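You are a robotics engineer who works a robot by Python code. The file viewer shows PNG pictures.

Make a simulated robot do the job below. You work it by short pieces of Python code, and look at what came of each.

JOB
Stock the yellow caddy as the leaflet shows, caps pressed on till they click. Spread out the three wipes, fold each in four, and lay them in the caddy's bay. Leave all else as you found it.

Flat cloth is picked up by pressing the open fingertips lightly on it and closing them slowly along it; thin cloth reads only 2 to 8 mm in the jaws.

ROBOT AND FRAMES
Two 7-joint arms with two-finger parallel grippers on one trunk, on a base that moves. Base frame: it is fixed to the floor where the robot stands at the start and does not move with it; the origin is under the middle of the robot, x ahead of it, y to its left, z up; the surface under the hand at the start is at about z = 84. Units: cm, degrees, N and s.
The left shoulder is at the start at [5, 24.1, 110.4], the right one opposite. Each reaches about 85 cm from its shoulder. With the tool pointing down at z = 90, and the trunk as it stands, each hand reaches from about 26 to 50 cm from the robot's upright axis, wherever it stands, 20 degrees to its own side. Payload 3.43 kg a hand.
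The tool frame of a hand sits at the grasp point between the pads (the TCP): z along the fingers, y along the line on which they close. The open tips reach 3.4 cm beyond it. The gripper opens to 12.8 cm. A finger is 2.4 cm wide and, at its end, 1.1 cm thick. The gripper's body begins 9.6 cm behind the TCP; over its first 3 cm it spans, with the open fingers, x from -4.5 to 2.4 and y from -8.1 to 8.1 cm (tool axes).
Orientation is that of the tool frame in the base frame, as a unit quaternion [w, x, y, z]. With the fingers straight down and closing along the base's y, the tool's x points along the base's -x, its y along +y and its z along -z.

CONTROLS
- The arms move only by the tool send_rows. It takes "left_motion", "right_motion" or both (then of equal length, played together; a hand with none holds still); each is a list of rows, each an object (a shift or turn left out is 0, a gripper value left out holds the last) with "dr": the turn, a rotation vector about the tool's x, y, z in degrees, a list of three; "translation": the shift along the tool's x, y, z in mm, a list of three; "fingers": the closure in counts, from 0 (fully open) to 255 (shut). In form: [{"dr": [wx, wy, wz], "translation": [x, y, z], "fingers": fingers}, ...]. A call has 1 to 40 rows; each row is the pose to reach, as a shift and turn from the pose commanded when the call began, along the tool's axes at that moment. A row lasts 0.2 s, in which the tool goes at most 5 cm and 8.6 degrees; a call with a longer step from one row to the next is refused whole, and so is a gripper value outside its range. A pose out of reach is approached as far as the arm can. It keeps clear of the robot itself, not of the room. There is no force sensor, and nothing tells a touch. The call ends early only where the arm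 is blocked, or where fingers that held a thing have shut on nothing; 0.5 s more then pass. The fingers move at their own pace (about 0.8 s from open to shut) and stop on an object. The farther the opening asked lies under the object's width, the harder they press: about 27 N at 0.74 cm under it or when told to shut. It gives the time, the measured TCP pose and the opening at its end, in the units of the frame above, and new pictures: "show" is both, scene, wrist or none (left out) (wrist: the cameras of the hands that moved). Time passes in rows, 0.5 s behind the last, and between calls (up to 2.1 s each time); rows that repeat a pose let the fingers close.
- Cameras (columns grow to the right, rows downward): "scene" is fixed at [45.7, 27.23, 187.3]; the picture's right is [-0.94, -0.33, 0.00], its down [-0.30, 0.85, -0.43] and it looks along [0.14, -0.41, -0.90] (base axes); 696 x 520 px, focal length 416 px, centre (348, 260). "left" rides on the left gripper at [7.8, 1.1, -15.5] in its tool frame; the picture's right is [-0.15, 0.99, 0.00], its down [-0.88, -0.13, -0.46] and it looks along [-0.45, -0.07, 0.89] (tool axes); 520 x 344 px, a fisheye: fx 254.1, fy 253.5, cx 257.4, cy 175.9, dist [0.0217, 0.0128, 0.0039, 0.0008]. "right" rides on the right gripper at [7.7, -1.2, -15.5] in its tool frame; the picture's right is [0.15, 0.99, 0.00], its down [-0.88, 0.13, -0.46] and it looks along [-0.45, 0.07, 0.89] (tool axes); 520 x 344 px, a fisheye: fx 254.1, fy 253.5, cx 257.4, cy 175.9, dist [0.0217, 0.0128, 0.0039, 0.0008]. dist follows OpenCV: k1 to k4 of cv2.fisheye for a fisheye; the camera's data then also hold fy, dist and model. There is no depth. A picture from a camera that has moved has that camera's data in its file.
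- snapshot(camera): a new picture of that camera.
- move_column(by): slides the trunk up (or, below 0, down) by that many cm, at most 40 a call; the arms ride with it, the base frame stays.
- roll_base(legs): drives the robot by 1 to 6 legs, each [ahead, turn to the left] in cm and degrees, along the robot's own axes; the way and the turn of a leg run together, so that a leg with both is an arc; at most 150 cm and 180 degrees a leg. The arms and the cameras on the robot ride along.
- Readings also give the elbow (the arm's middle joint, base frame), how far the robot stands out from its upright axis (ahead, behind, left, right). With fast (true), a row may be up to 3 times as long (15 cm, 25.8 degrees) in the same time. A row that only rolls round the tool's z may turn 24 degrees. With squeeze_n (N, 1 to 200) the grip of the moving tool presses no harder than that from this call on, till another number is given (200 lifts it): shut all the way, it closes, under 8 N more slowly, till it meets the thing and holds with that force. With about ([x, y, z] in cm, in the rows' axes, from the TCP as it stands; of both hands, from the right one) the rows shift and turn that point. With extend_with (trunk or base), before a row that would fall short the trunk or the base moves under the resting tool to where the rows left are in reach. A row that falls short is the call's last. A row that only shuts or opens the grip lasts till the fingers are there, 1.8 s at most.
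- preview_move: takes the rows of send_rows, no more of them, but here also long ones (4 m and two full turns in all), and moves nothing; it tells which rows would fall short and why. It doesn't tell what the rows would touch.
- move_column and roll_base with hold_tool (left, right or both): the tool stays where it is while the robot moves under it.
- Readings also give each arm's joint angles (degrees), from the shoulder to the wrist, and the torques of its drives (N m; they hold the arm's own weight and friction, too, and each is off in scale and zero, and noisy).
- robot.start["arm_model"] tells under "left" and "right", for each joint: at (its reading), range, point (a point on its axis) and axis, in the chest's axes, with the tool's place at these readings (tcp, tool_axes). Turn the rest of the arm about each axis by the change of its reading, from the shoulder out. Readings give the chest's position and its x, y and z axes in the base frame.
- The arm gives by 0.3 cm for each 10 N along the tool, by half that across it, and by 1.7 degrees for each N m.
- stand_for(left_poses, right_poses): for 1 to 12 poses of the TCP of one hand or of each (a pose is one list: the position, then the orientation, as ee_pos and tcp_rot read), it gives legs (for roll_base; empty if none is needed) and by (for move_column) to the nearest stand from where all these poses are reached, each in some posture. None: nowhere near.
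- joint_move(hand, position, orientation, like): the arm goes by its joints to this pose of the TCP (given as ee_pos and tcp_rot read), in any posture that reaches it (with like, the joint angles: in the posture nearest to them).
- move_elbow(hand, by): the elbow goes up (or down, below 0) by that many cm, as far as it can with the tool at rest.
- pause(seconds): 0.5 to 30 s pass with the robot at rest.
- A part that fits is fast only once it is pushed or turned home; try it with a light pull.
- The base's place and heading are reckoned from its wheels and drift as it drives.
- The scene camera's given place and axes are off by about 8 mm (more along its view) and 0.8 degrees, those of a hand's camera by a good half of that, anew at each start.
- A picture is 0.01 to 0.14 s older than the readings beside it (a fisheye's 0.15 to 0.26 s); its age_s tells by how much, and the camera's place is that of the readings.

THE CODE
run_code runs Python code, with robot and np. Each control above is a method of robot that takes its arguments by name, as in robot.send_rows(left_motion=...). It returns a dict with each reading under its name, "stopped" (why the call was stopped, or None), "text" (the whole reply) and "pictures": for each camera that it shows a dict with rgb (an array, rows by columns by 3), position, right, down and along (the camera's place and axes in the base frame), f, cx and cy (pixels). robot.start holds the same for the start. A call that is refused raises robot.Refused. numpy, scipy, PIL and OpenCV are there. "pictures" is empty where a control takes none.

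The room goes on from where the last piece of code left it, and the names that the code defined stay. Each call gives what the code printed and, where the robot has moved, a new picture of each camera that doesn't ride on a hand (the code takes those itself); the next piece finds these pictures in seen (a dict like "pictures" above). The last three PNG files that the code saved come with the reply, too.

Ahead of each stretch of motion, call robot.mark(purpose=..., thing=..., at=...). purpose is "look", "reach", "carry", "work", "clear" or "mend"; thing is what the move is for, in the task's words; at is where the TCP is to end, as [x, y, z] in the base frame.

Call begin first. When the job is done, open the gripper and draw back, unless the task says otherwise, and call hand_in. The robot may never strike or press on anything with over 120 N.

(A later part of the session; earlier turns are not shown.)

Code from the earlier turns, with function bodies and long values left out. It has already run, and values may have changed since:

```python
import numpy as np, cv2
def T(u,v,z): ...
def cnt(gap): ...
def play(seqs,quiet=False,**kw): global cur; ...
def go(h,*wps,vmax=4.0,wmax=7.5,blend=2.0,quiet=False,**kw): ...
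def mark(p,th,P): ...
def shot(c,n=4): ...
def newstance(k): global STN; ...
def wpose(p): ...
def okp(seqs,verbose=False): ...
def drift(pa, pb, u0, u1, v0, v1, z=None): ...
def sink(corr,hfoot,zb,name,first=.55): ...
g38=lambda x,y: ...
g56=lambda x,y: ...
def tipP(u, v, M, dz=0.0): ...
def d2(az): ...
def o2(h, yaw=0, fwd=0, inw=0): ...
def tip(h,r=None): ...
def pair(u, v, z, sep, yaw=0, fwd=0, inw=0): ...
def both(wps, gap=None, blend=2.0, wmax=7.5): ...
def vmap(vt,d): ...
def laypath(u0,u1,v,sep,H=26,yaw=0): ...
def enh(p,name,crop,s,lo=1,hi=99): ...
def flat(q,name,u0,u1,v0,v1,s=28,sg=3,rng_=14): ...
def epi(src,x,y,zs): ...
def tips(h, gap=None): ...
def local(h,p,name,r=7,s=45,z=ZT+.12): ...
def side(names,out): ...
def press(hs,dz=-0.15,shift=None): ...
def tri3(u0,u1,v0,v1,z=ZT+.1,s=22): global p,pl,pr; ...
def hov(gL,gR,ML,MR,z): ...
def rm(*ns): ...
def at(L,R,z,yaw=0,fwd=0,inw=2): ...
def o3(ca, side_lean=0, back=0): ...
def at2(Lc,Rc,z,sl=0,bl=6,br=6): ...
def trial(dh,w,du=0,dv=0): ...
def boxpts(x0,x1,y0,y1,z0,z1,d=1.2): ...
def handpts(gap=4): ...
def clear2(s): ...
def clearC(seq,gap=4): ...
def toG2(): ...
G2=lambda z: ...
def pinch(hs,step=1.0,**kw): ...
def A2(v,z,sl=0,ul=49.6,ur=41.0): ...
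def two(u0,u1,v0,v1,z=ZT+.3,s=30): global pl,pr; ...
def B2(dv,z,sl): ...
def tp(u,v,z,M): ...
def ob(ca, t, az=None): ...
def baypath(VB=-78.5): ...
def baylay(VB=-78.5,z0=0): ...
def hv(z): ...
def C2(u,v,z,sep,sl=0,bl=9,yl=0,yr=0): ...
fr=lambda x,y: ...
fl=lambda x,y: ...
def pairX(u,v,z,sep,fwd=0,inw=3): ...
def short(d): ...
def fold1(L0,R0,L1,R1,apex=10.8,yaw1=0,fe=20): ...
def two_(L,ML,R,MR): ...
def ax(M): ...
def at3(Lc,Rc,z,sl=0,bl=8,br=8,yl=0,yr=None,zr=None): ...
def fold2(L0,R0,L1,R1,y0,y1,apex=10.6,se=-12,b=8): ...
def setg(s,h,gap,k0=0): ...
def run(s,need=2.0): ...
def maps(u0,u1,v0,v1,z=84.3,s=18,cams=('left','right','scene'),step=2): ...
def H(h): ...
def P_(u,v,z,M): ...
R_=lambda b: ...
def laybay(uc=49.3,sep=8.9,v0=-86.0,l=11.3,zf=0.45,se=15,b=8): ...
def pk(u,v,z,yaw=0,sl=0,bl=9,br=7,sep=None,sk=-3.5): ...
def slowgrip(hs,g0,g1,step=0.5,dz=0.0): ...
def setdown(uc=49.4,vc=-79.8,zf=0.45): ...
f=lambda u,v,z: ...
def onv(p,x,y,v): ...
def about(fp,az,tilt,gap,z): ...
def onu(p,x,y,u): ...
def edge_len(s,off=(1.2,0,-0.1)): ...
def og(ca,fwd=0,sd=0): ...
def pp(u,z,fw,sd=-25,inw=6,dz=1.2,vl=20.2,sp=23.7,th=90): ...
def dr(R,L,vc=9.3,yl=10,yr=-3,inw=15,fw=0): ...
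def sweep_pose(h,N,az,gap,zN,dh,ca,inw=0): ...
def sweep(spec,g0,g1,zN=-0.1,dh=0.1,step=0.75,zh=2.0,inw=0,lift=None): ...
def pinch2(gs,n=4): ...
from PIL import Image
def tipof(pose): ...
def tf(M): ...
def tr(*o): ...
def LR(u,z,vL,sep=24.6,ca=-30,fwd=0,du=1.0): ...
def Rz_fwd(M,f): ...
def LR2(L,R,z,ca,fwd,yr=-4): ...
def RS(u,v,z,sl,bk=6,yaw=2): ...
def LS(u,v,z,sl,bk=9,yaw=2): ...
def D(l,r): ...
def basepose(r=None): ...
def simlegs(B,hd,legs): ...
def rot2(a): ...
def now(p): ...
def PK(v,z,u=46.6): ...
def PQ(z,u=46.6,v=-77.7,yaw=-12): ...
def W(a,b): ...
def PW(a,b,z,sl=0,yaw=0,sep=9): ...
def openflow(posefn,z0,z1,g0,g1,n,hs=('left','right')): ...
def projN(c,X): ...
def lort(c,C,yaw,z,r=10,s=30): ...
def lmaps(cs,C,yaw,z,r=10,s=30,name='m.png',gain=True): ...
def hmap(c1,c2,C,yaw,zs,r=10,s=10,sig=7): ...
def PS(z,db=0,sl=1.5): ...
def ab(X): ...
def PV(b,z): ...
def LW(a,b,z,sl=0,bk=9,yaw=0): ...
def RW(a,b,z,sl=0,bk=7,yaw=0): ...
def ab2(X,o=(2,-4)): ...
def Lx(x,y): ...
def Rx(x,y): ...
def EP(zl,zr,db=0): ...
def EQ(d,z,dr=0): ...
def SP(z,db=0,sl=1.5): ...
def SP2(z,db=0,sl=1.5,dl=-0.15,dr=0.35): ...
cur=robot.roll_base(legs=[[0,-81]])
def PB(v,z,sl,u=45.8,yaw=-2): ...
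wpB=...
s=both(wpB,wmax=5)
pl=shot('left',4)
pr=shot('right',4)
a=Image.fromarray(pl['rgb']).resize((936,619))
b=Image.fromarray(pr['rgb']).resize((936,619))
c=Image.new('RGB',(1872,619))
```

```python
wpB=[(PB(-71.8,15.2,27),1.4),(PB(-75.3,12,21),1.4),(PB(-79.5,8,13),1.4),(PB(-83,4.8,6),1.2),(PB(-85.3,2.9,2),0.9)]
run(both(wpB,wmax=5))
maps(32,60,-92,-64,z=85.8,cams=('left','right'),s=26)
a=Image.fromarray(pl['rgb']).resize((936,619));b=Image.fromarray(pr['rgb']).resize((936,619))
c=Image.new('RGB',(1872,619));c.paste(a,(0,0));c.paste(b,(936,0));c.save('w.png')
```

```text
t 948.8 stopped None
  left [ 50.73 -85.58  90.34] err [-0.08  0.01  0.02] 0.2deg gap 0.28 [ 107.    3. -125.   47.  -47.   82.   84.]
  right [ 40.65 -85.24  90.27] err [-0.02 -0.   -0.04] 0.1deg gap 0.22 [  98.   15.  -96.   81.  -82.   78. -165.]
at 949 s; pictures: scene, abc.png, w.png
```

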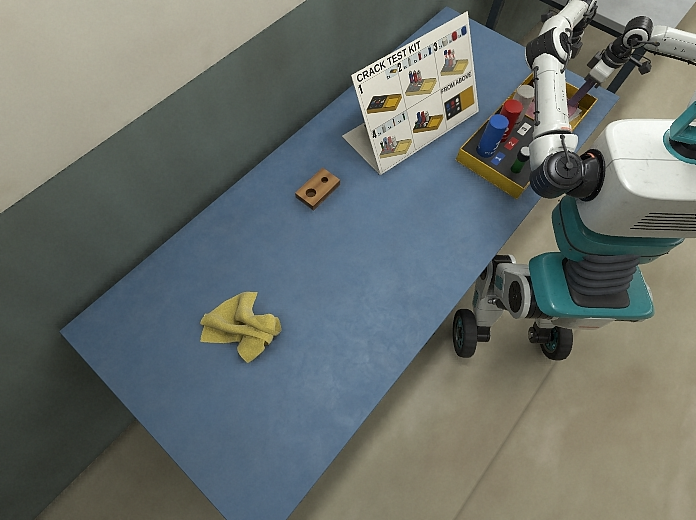

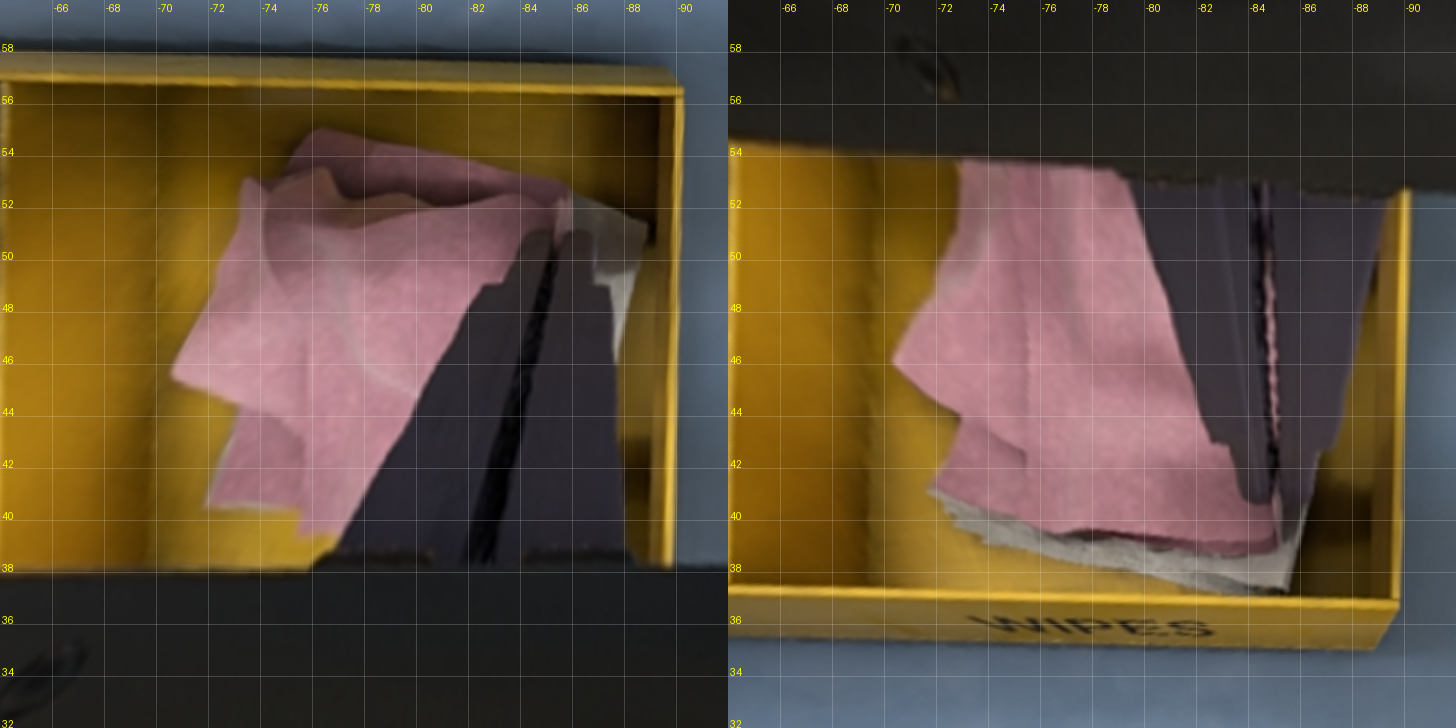

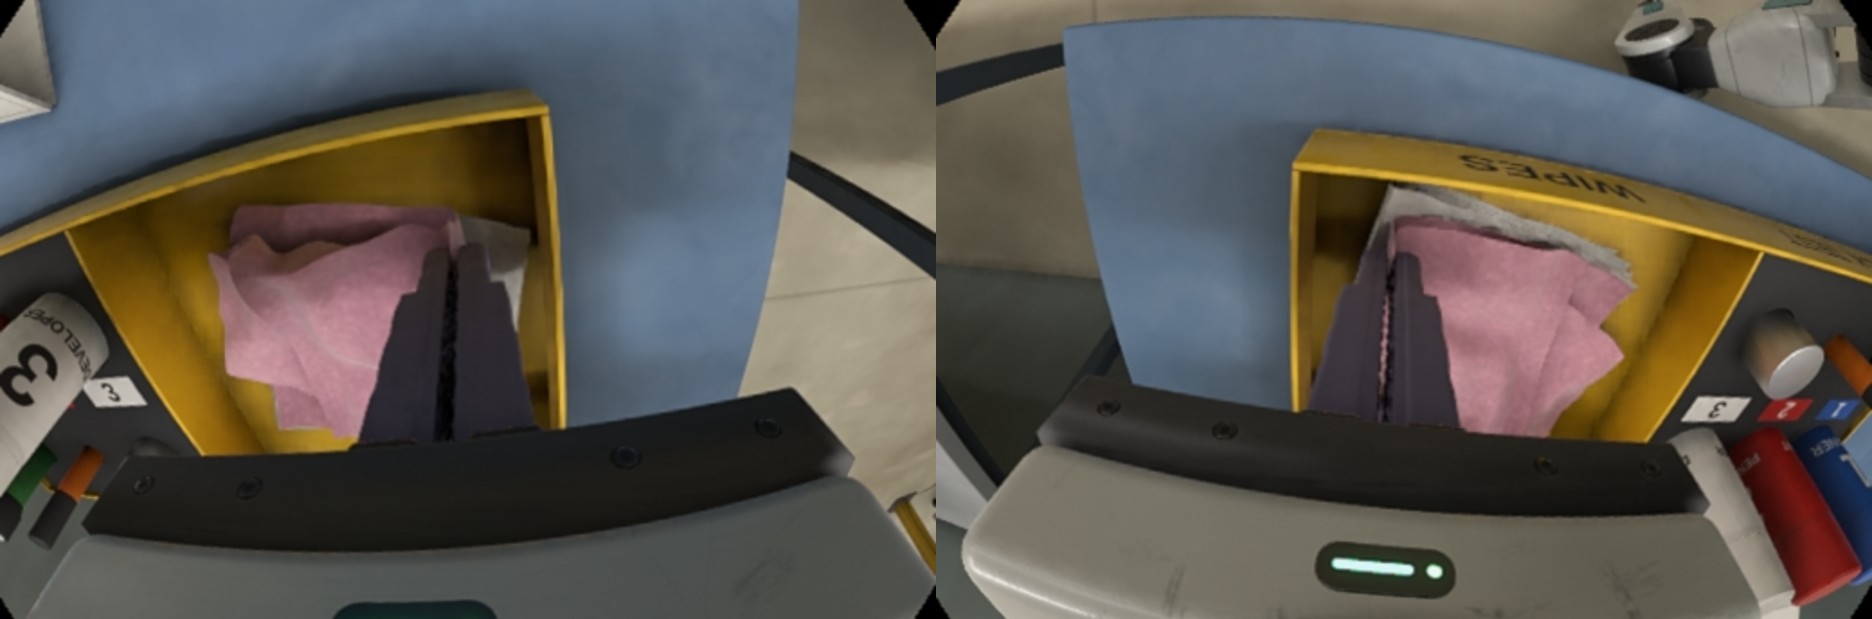

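```python
B,hd=basepose()
c=B+47*np.array([np.cos(np.radians(hd+2)),np.sin(np.radians(hd+2))])
s=both([(PB(-82,8,3),1.8),(PB(-78,16,2),2.2),(PB(-78,23,0,u=44,yaw=-12),2.5),(pk(c[0],c[1],24,hd+8,0,8,8,sep=9.2,sk=0),2.5)],wmax=5)
print(clear2(s))
mark('mend','pink wipe',T(52,-12,89))
run(s)
maps(32,62,-92,-64,z=85.3,cams=('left','right'),s=22)
legs=[[-12,-45],[-26,0],[0,97]]; print(simlegs(B,hd,legs))
```

```text
[3.2 3.2 3.2 3.2 3.2 3.2 3.2 3.2 3.2 3.2 3.2 3.1 2.9 2.8 2.8 2.9 3.  3.2 3.2]
t 953.6 stopped None
  left [ 43.51 -84.03 111.42] err [-0.02  0.01  0.  ] 0.2deg gap 0.25 [ 122.   -8. -113.   29.  -46.  111.   46.]
  right [ 36.23 -77.05 111.42] err [ 0.   -0.05  0.  ] 0.2deg gap 0.22 [ 125.   10.  -89.   83.  -64.   97. -114.]
(array([ 9.66, -7.46]), np.float64(0.032940334382402625))
at 954 s; pictures: scene, abc.png
```

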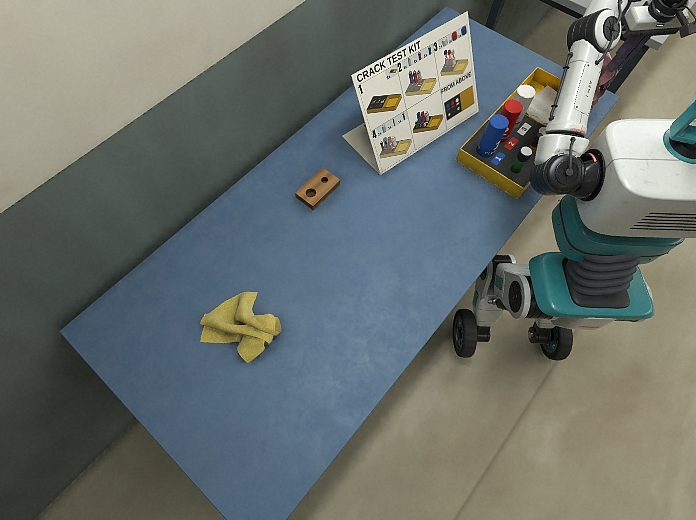

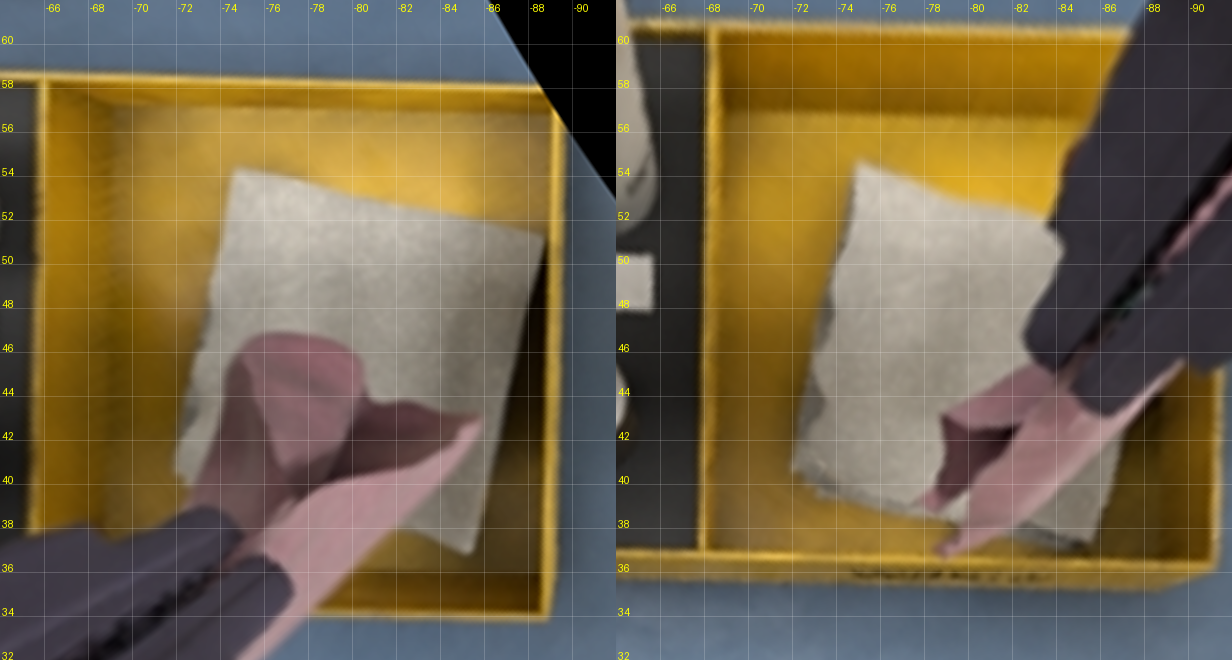

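```python
cur=robot.roll_base(legs=[[-12,-45],[-34,0],[0,97]]); newstance(14)
print(cur['stopped'],basepose(),cur['left_finger_gap'],cur['right_finger_gap'],tip('left'),tip('right'))
maps(28,90,-30,40,z=84.1,cams=('left','right','scene'),s=9,step=4)
```

```text
None (array([11.21, -0.22]), np.float64(1.5329403343824133)) 0.25 0.22 [ 63.29   3.14 108.05] [ 54.23   1.65 108.05]
at 964 s; pictures: scene, abc.png
```

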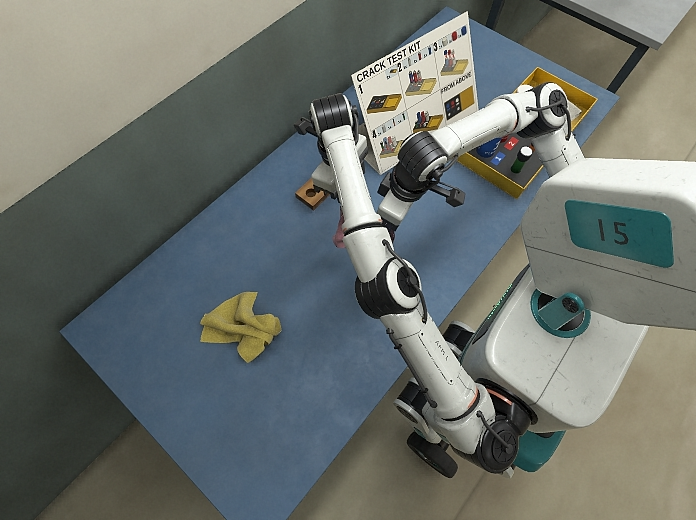

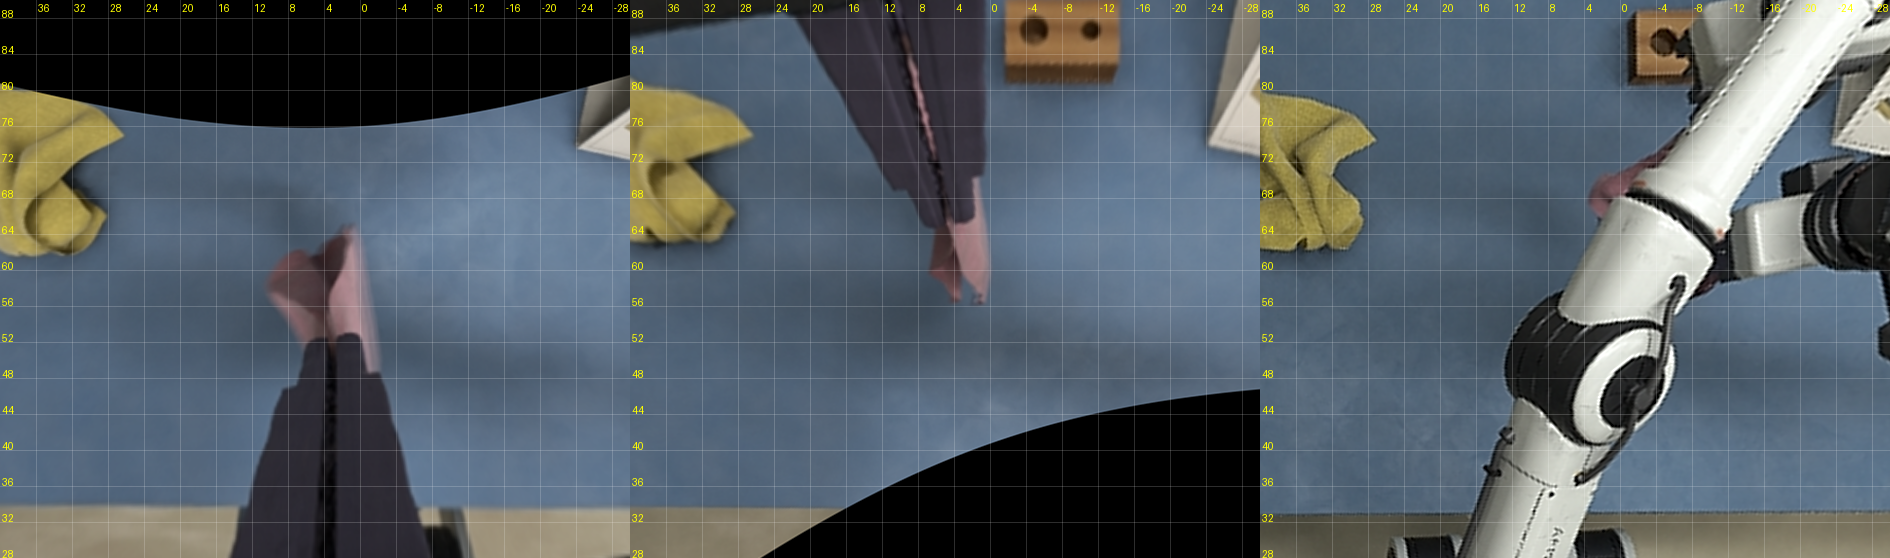

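```python
def PT(u,v,z,yaw=0,sl=0): return pk(u,v,z,yaw,sl,8,8,sep=9.2,sk=0)
s=both([(PT(51,9,19,4,10),3.0),(PT(49,8,15,0,12),1.8),(PT(48.5,1,11.5,0,8),1.8),(PT(49.5,-4,8,0,4),1.6),(PT(53,-9,1.6,0,0),1.4)],wmax=5)
print(clear2(s))
run(s)
maps(38,66,-16,12,z=84.3,cams=('left','right','scene'),s=22)
```

```text
[3.2 3.2 3.2 3.2 3.2 3.2 3.2 3.2 3.2 3.2 3.2 3.2 3.2 3.2 3.2 3.2 3.2 3.2 3.2 3.2 3.2 3.2 3.2]
t 969.4 stopped None
  left [58.01 -8.94 89.07] err [-0.06  0.06  0.05] 0.4deg gap 0.25 [ 107.  -14. -115.   55.  -52.   82.   58.]
  right [47.9  -8.99 89.06] err [-0.02  0.01  0.04] 0.2deg gap 0.22 [ 113.   31. -109.  126.  -86.   74.  -86.]
at 969 s; pictures: scene, abc.png
```

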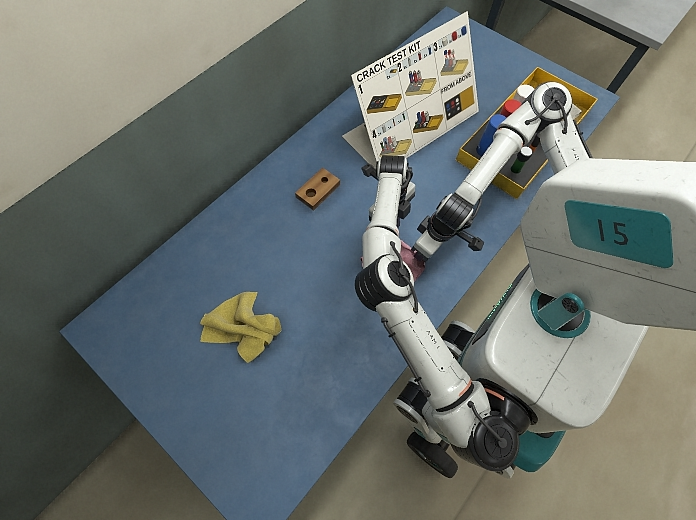

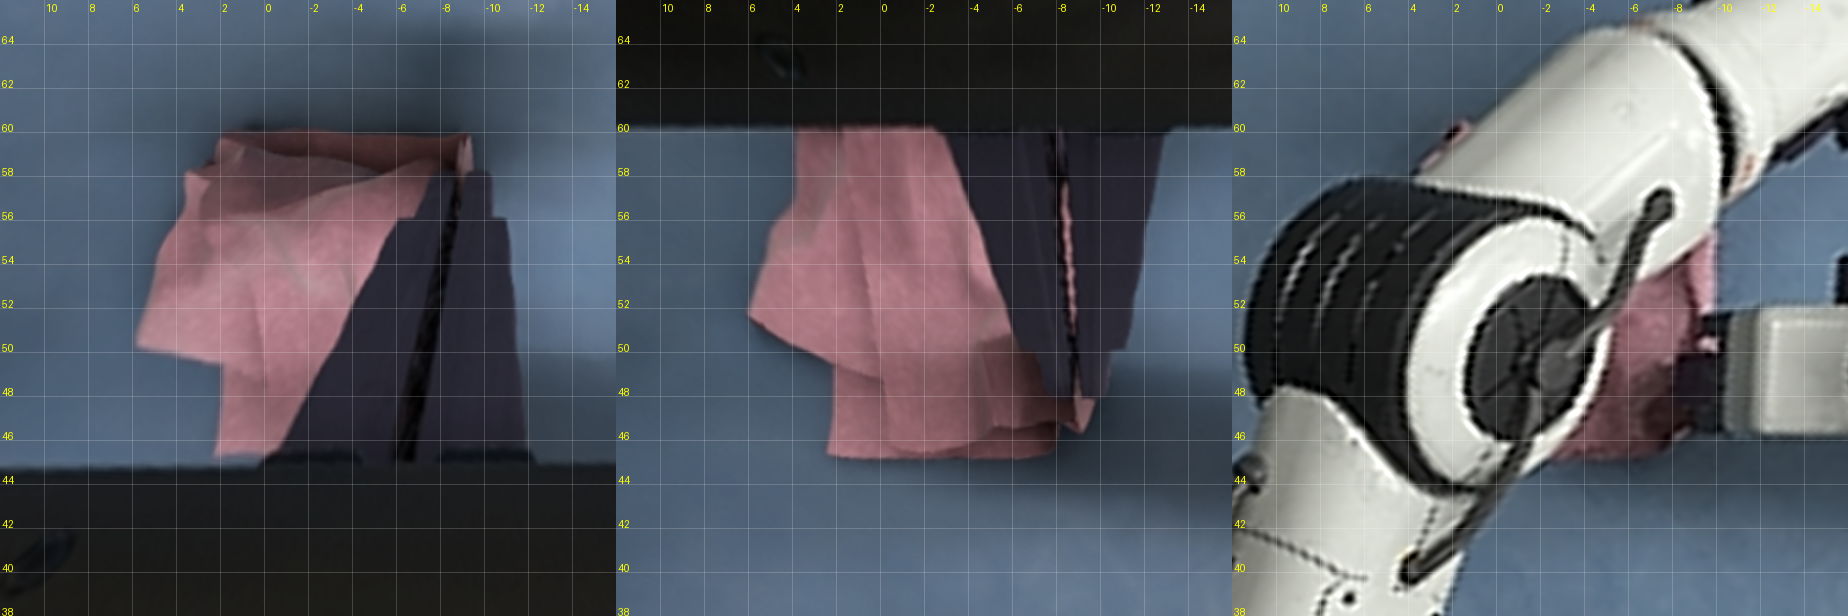

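```python
pl=shot('left',12);pr=shot('right',12)
enh(pl,'l.png',(75,100,275,290),6);enh(pr,'r.png',(235,90,445,250),6)
```

```text
at 969 s; pictures: l.png, r.png
```

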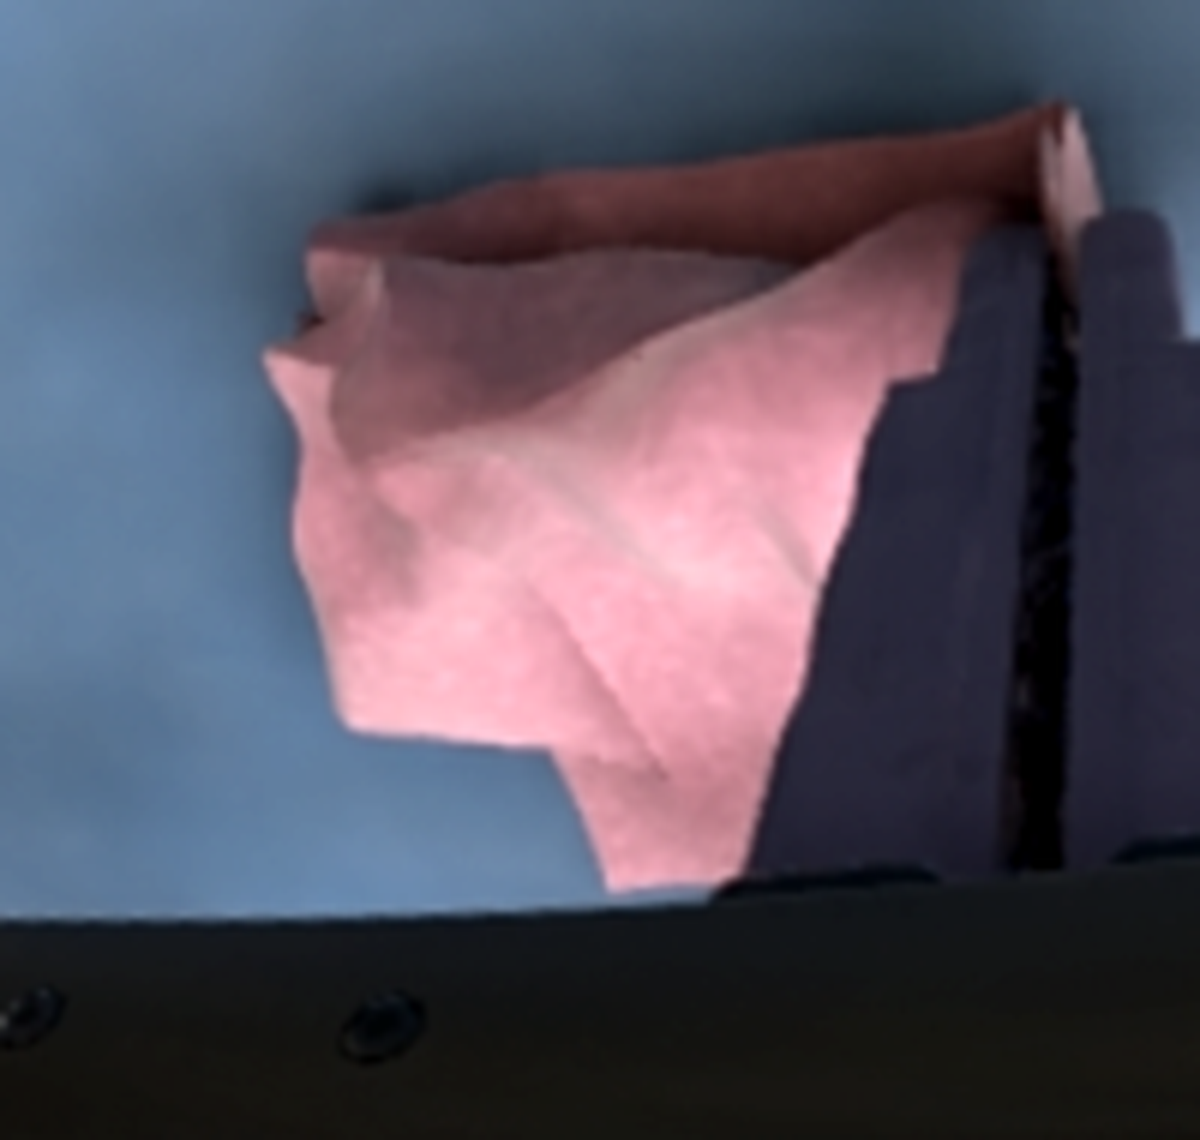

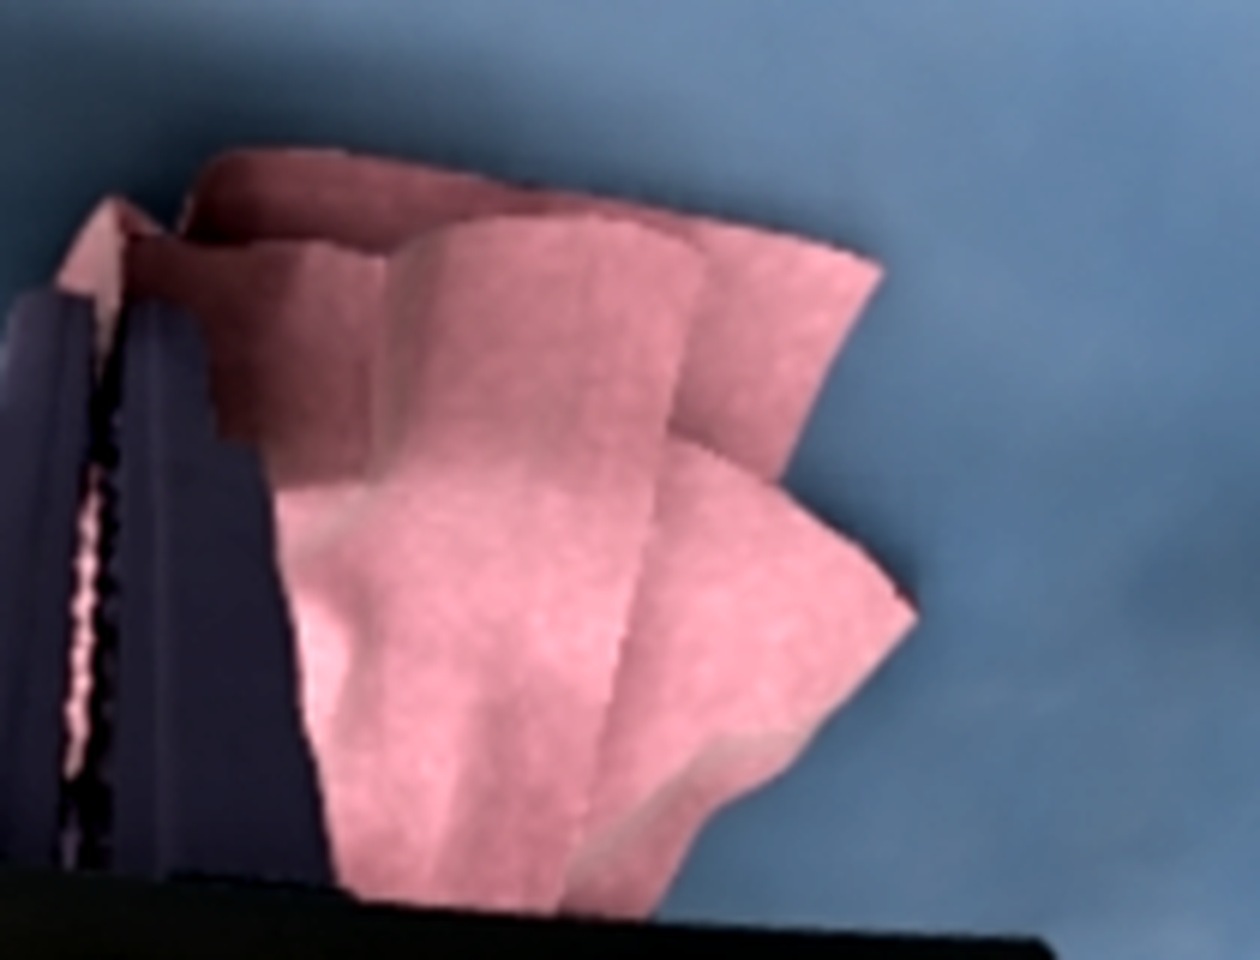

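```python
s=both([(PT(53,-9.3,1.6),0.7)]); setg(s,'left',2.6);setg(s,'right',2.6); run(s)
wp=[(PT(53,-9.6,6),2.0),
    (two_((61,8,9),o3(-5,0,8),(46.5,-8,7),o3(165,0,4)),3.5),
    (two_((59,20,8),o3(-15,0,3),(46.5,-4,6),og(95,0,0)),3.5),
    (two_((56,20,7),o3(-20,0,0),(46.9,-1.6,4.0),og(25,0,0)),3.0)]
s=both(wp); setg(s,'left',4.0,3); setg(s,'right',3.6,3)
print(clear2(s))
mark('mend','pink wipe',T(46.9,-1.6,88))
run(s)
maps(38,66,-16,12,z=84.3,cams=('left','right','scene'),s=22)
local('right',pr,'r.png',r=6,s=55,z=84.6)
a=Image.fromarray(pl['rgb']).resize((936,619));b=Image.fromarray(pr['rgb']).resize((936,619))
c=Image.new('RGB',(1872,619));c.paste(a,(0,0));c.paste(b,(936,0));c.save('w.png')
```

```text
t 975.1 stopped None
  left [58.02 -9.24 89.02] err [-0.05  0.06  0.  ] 0.1deg gap 2.66 [ 106.  -14. -115.   54.  -52.   82.   58.]
  right [47.87 -9.27 89.06] err [-0.06  0.03  0.04] 0.2deg gap 2.63 [ 113.   31. -109.  126.  -86.   74.  -87.]
[3.2 3.2 3.3 4.1 4.9 5.3 5.5 5.4 5.3 5.6 6.6 7.1 7.  7.3 8.2 8.8 8.  7.5 7.2 7.1 7.  6.3 5.9 5.6 5.5 5.5 5.6 5.7]
t 981.1 stopped None
  left [55.97 20.04 94.49] err [-0.03  0.04  0.04] 0.1deg gap 4.06 [ 124.   39. -120.  104.  -66.   78.   34.]
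  right [46.89 -1.62 91.51] err [-0.01 -0.02  0.06] 0.3deg gap 3.61 [ 130.   11. -121.  112.  -56.   59.   57.]
at 981 s; pictures: scene, abc.png, r.png, w.png
```

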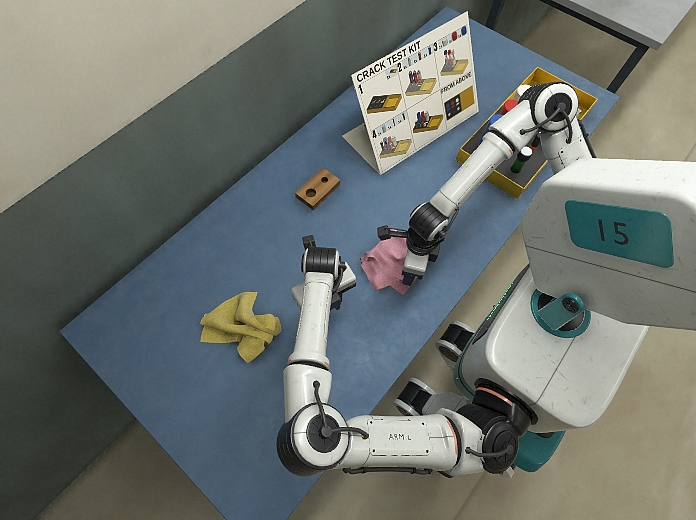

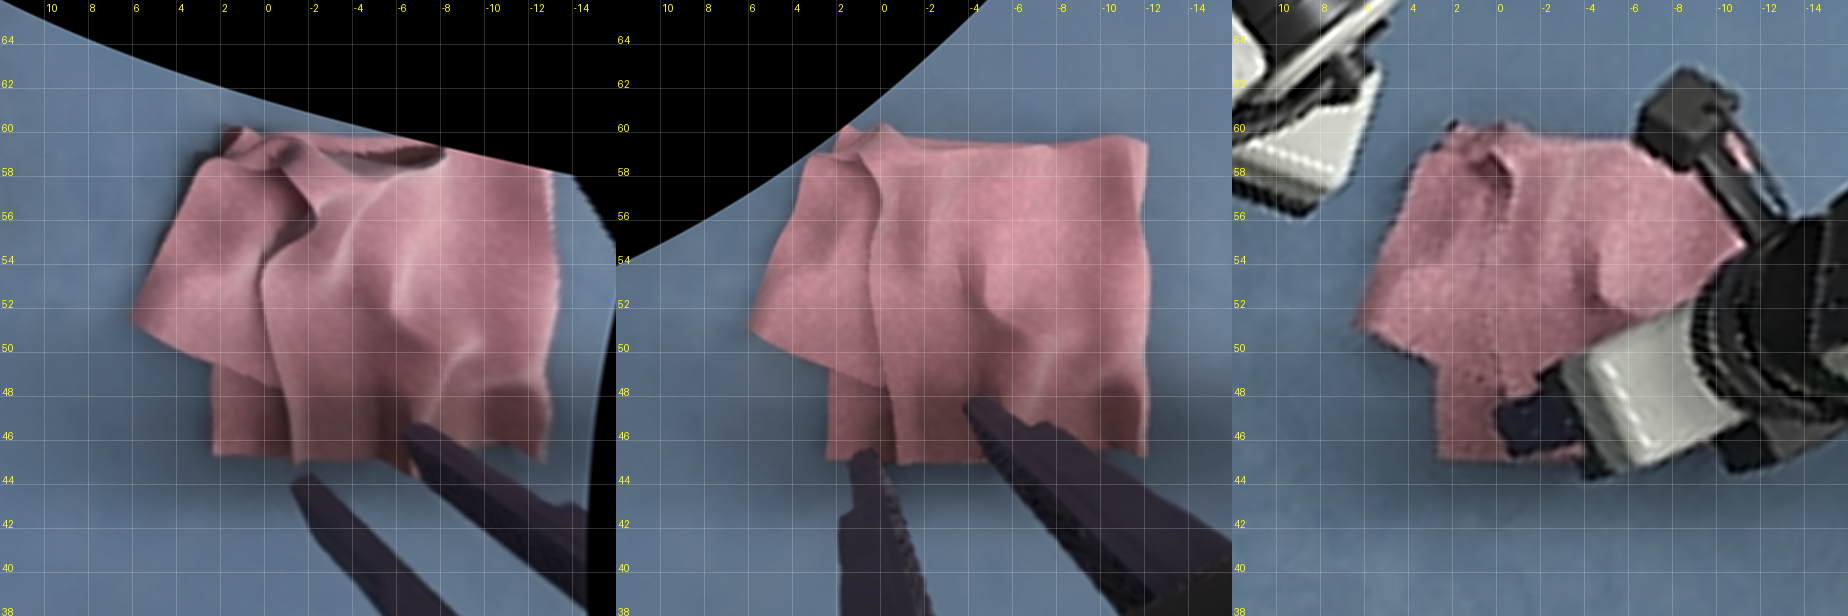

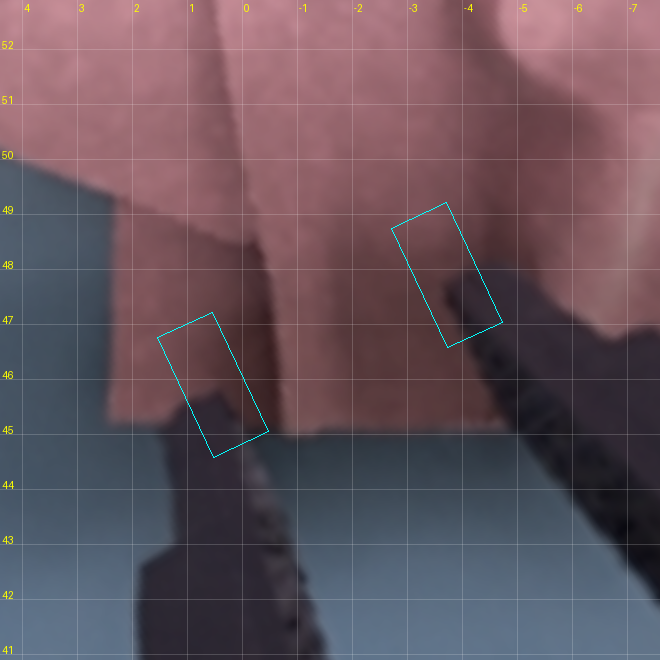

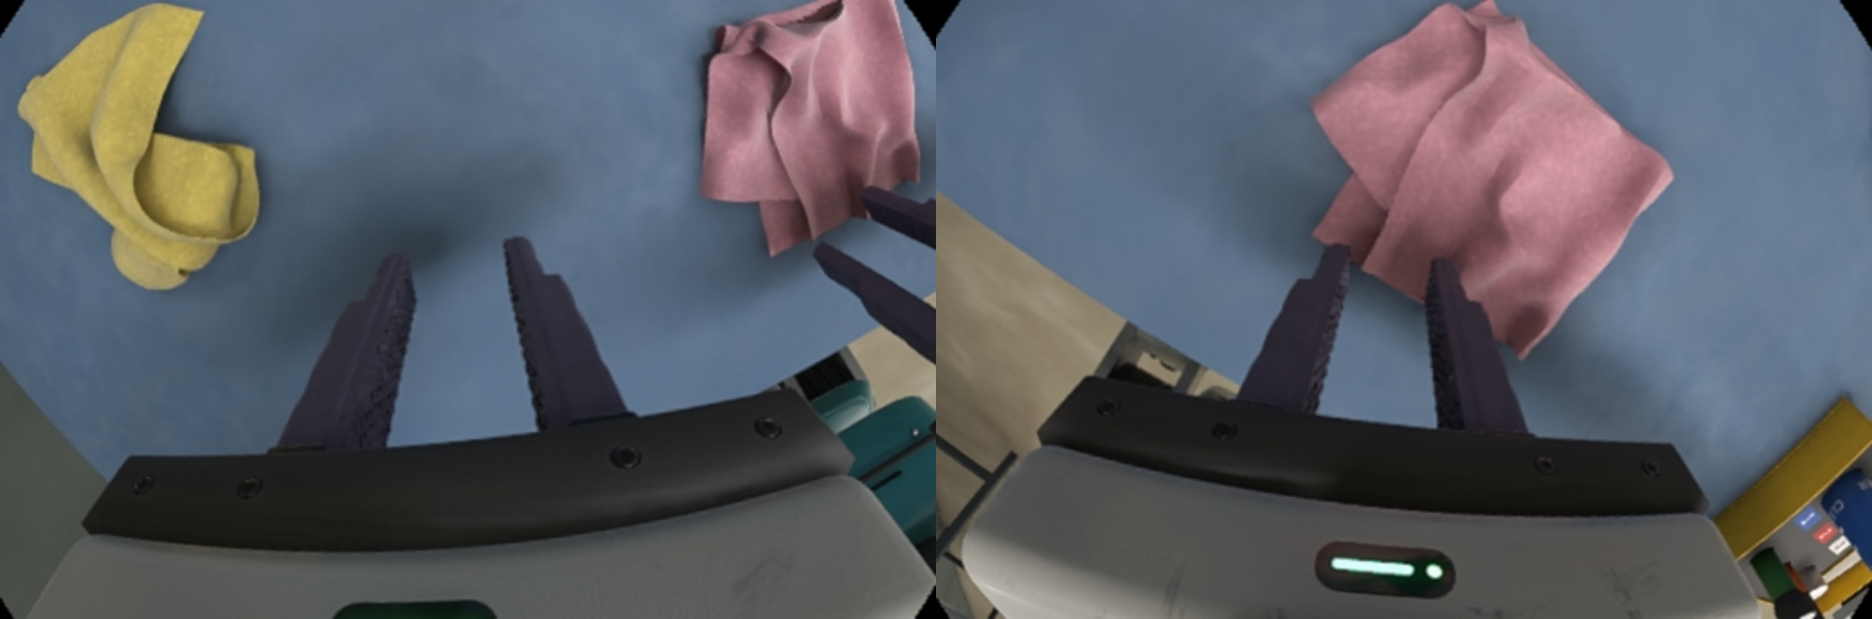

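```python
Lw=H('left')
def R_(u,v,z,ca,f=0,sd=0): return P_(u,v,z,og(ca,f,sd))
def closeR(h,pose,g0,n=3):
    P,M=pose
    s={h:[(P+np.array([0,0,-0.015*k]),M,cnt(g0*(1-k/n))) for k in range(1,n+1)]}
    s[h][-1]=(s[h][-1][0],M,255)
    return play(s)
go('right',(*R_(46.6,-1.9,0.5,12),3.8,1.2))
closeR('right',R_(46.6,-1.9,0.48,12),3.8,2)
go('right',(*R_(46.6,-2.3,2.5,14),None,1.0),(*R_(47.5,-5,7,25),None,1.8))
maps(38,66,-16,12,z=84.3,cams=('left','right','scene'),s=22)
a=Image.fromarray(pl['rgb']).resize((936,619));b=Image.fromarray(pr['rgb']).resize((936,619))
c=Image.new('RGB',(1872,619));c.paste(a,(0,0));c.paste(b,(936,0));c.save('w.png')
```

```text
t 982.4 stopped None
  left [55.99 20.03 94.48] err [-0.01  0.03  0.03] 0.2deg gap 4.06 [ 124.   39. -120.  103.  -66.   78.   34.]
  right [46.54 -1.93 87.98] err [-0.06 -0.03  0.03] 0.4deg gap 3.92 [ 129.    8. -126.  113.  -58.   53.   71.]
t 988.0 stopped None
  left [55.99 20.03 94.47] err [-0.01  0.03  0.02] 0.2deg gap 4.06 [ 124.   39. -120.  103.  -66.   78.   34.]
  right [46.54 -1.93 87.94] err [-0.06 -0.03  0.04] 0.4deg gap 0.17 [ 129.    8. -126.  113.  -58.   53.   71.]
t 989.9 stopped None
  left [55.99 20.06 94.47] err [-0.01  0.06  0.02] 0.2deg gap 4.06 [ 124.   39. -120.  103.  -66.   78.   34.]
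  right [47.49 -4.99 94.5 ] err [-0.01  0.01  0.05] 0.2deg gap 0.17 [ 133.   18. -120.  114.  -55.   64.   53.]
at 990 s; pictures: scene, abc.png, w.png
```

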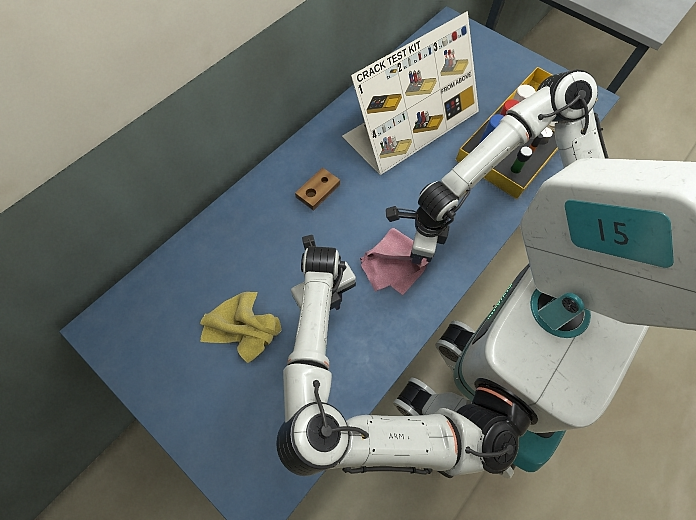

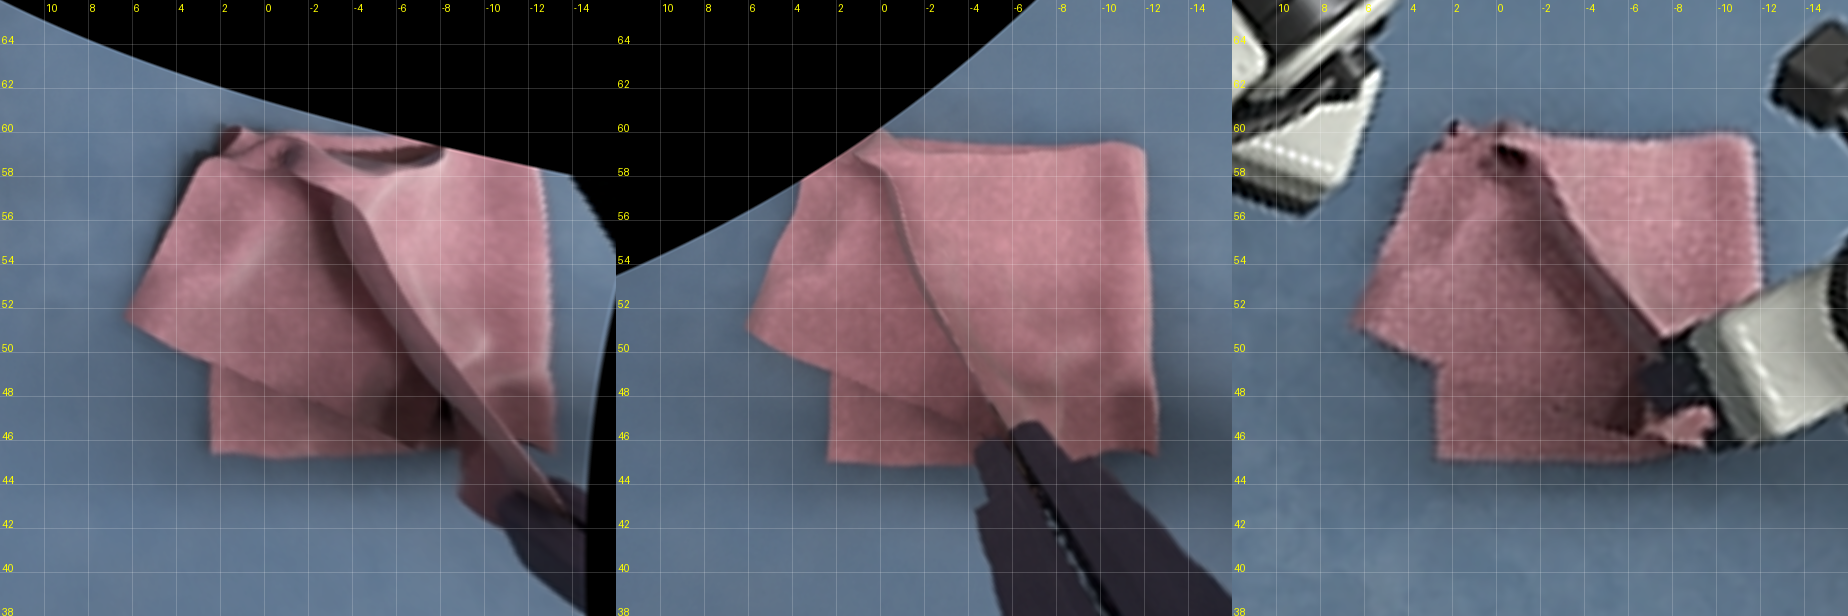

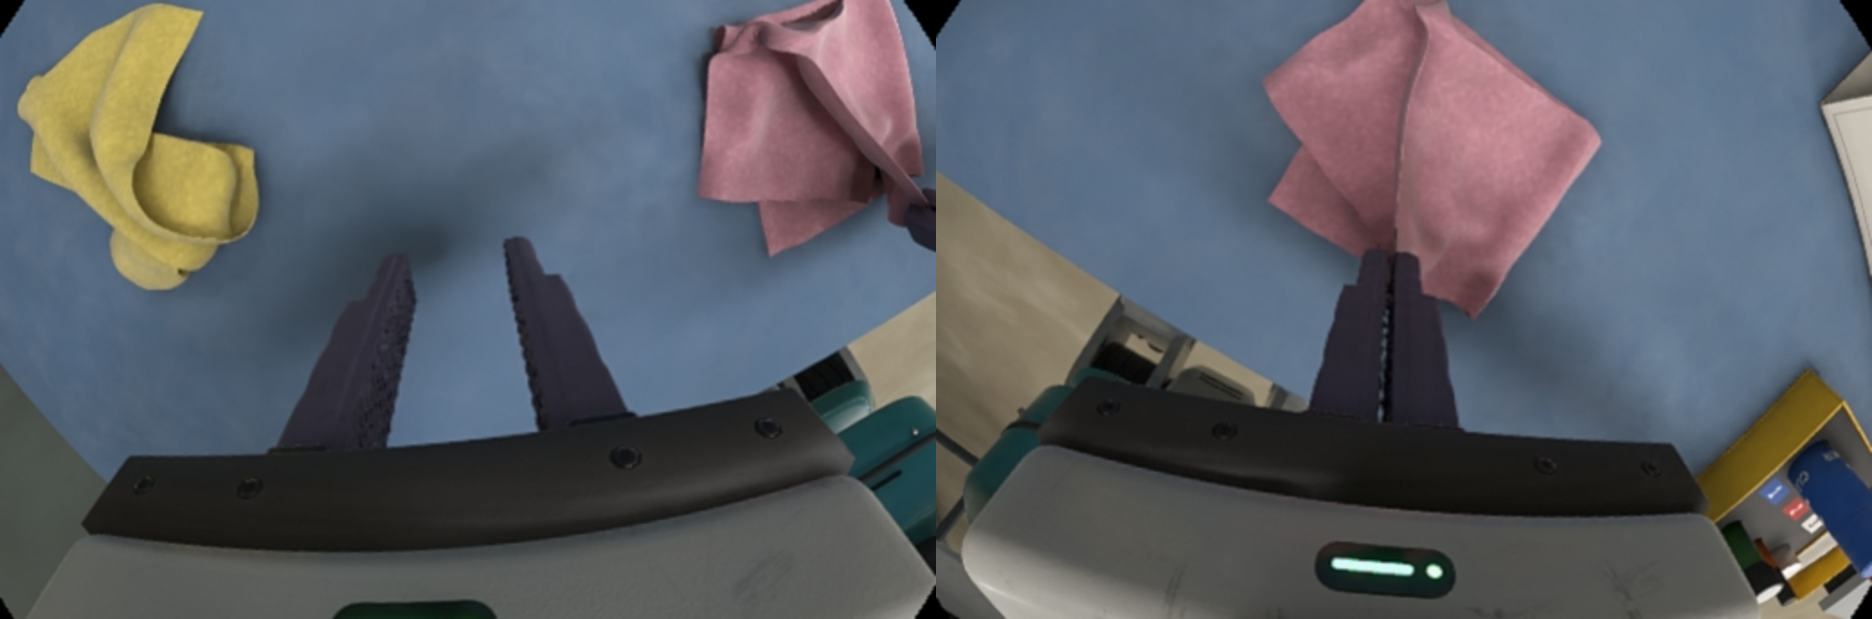

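```python
Rh=R_(51,-10,8,65,0,20)
def L_(u,v,z,ca,f=0,sd=0): return P_(u,v,z,og(ca,f,sd))
s=both([(D(L_(55,13,6,-20),Rh),2.5),(D(L_(52.3,4.0,3.2,-20),Rh),2.5)])
print(clear2(s))
mark('mend','pink wipe',T(52.3,4,87.5))
run(s)
pl=shot('left',8)
local('left',pl,'l.png',r=7,s=50,z=84.5)
enh(pl,'l2.png',(180,40,400,220),5)
```

```text
[ 8.9  8.8  8.8  9.1  9.5 10.   9.9  8.4  6.4  5.1  3.9  3.4]
t 992.6 stopped None
  left [52.28  4.05 90.7 ] err [-0.02  0.05  0.05] 0.2deg gap 4.06 [ 118.   15. -115.  102.  -65.   70.   55.]
  right [ 50.99 -11.12  95.25] err [-0.01  0.04  0.  ] 0.4deg gap 0.17 [ 124.   47. -116.  118.  -60.   62.   -3.]
at 993 s; pictures: scene, l.png, l2.png
```

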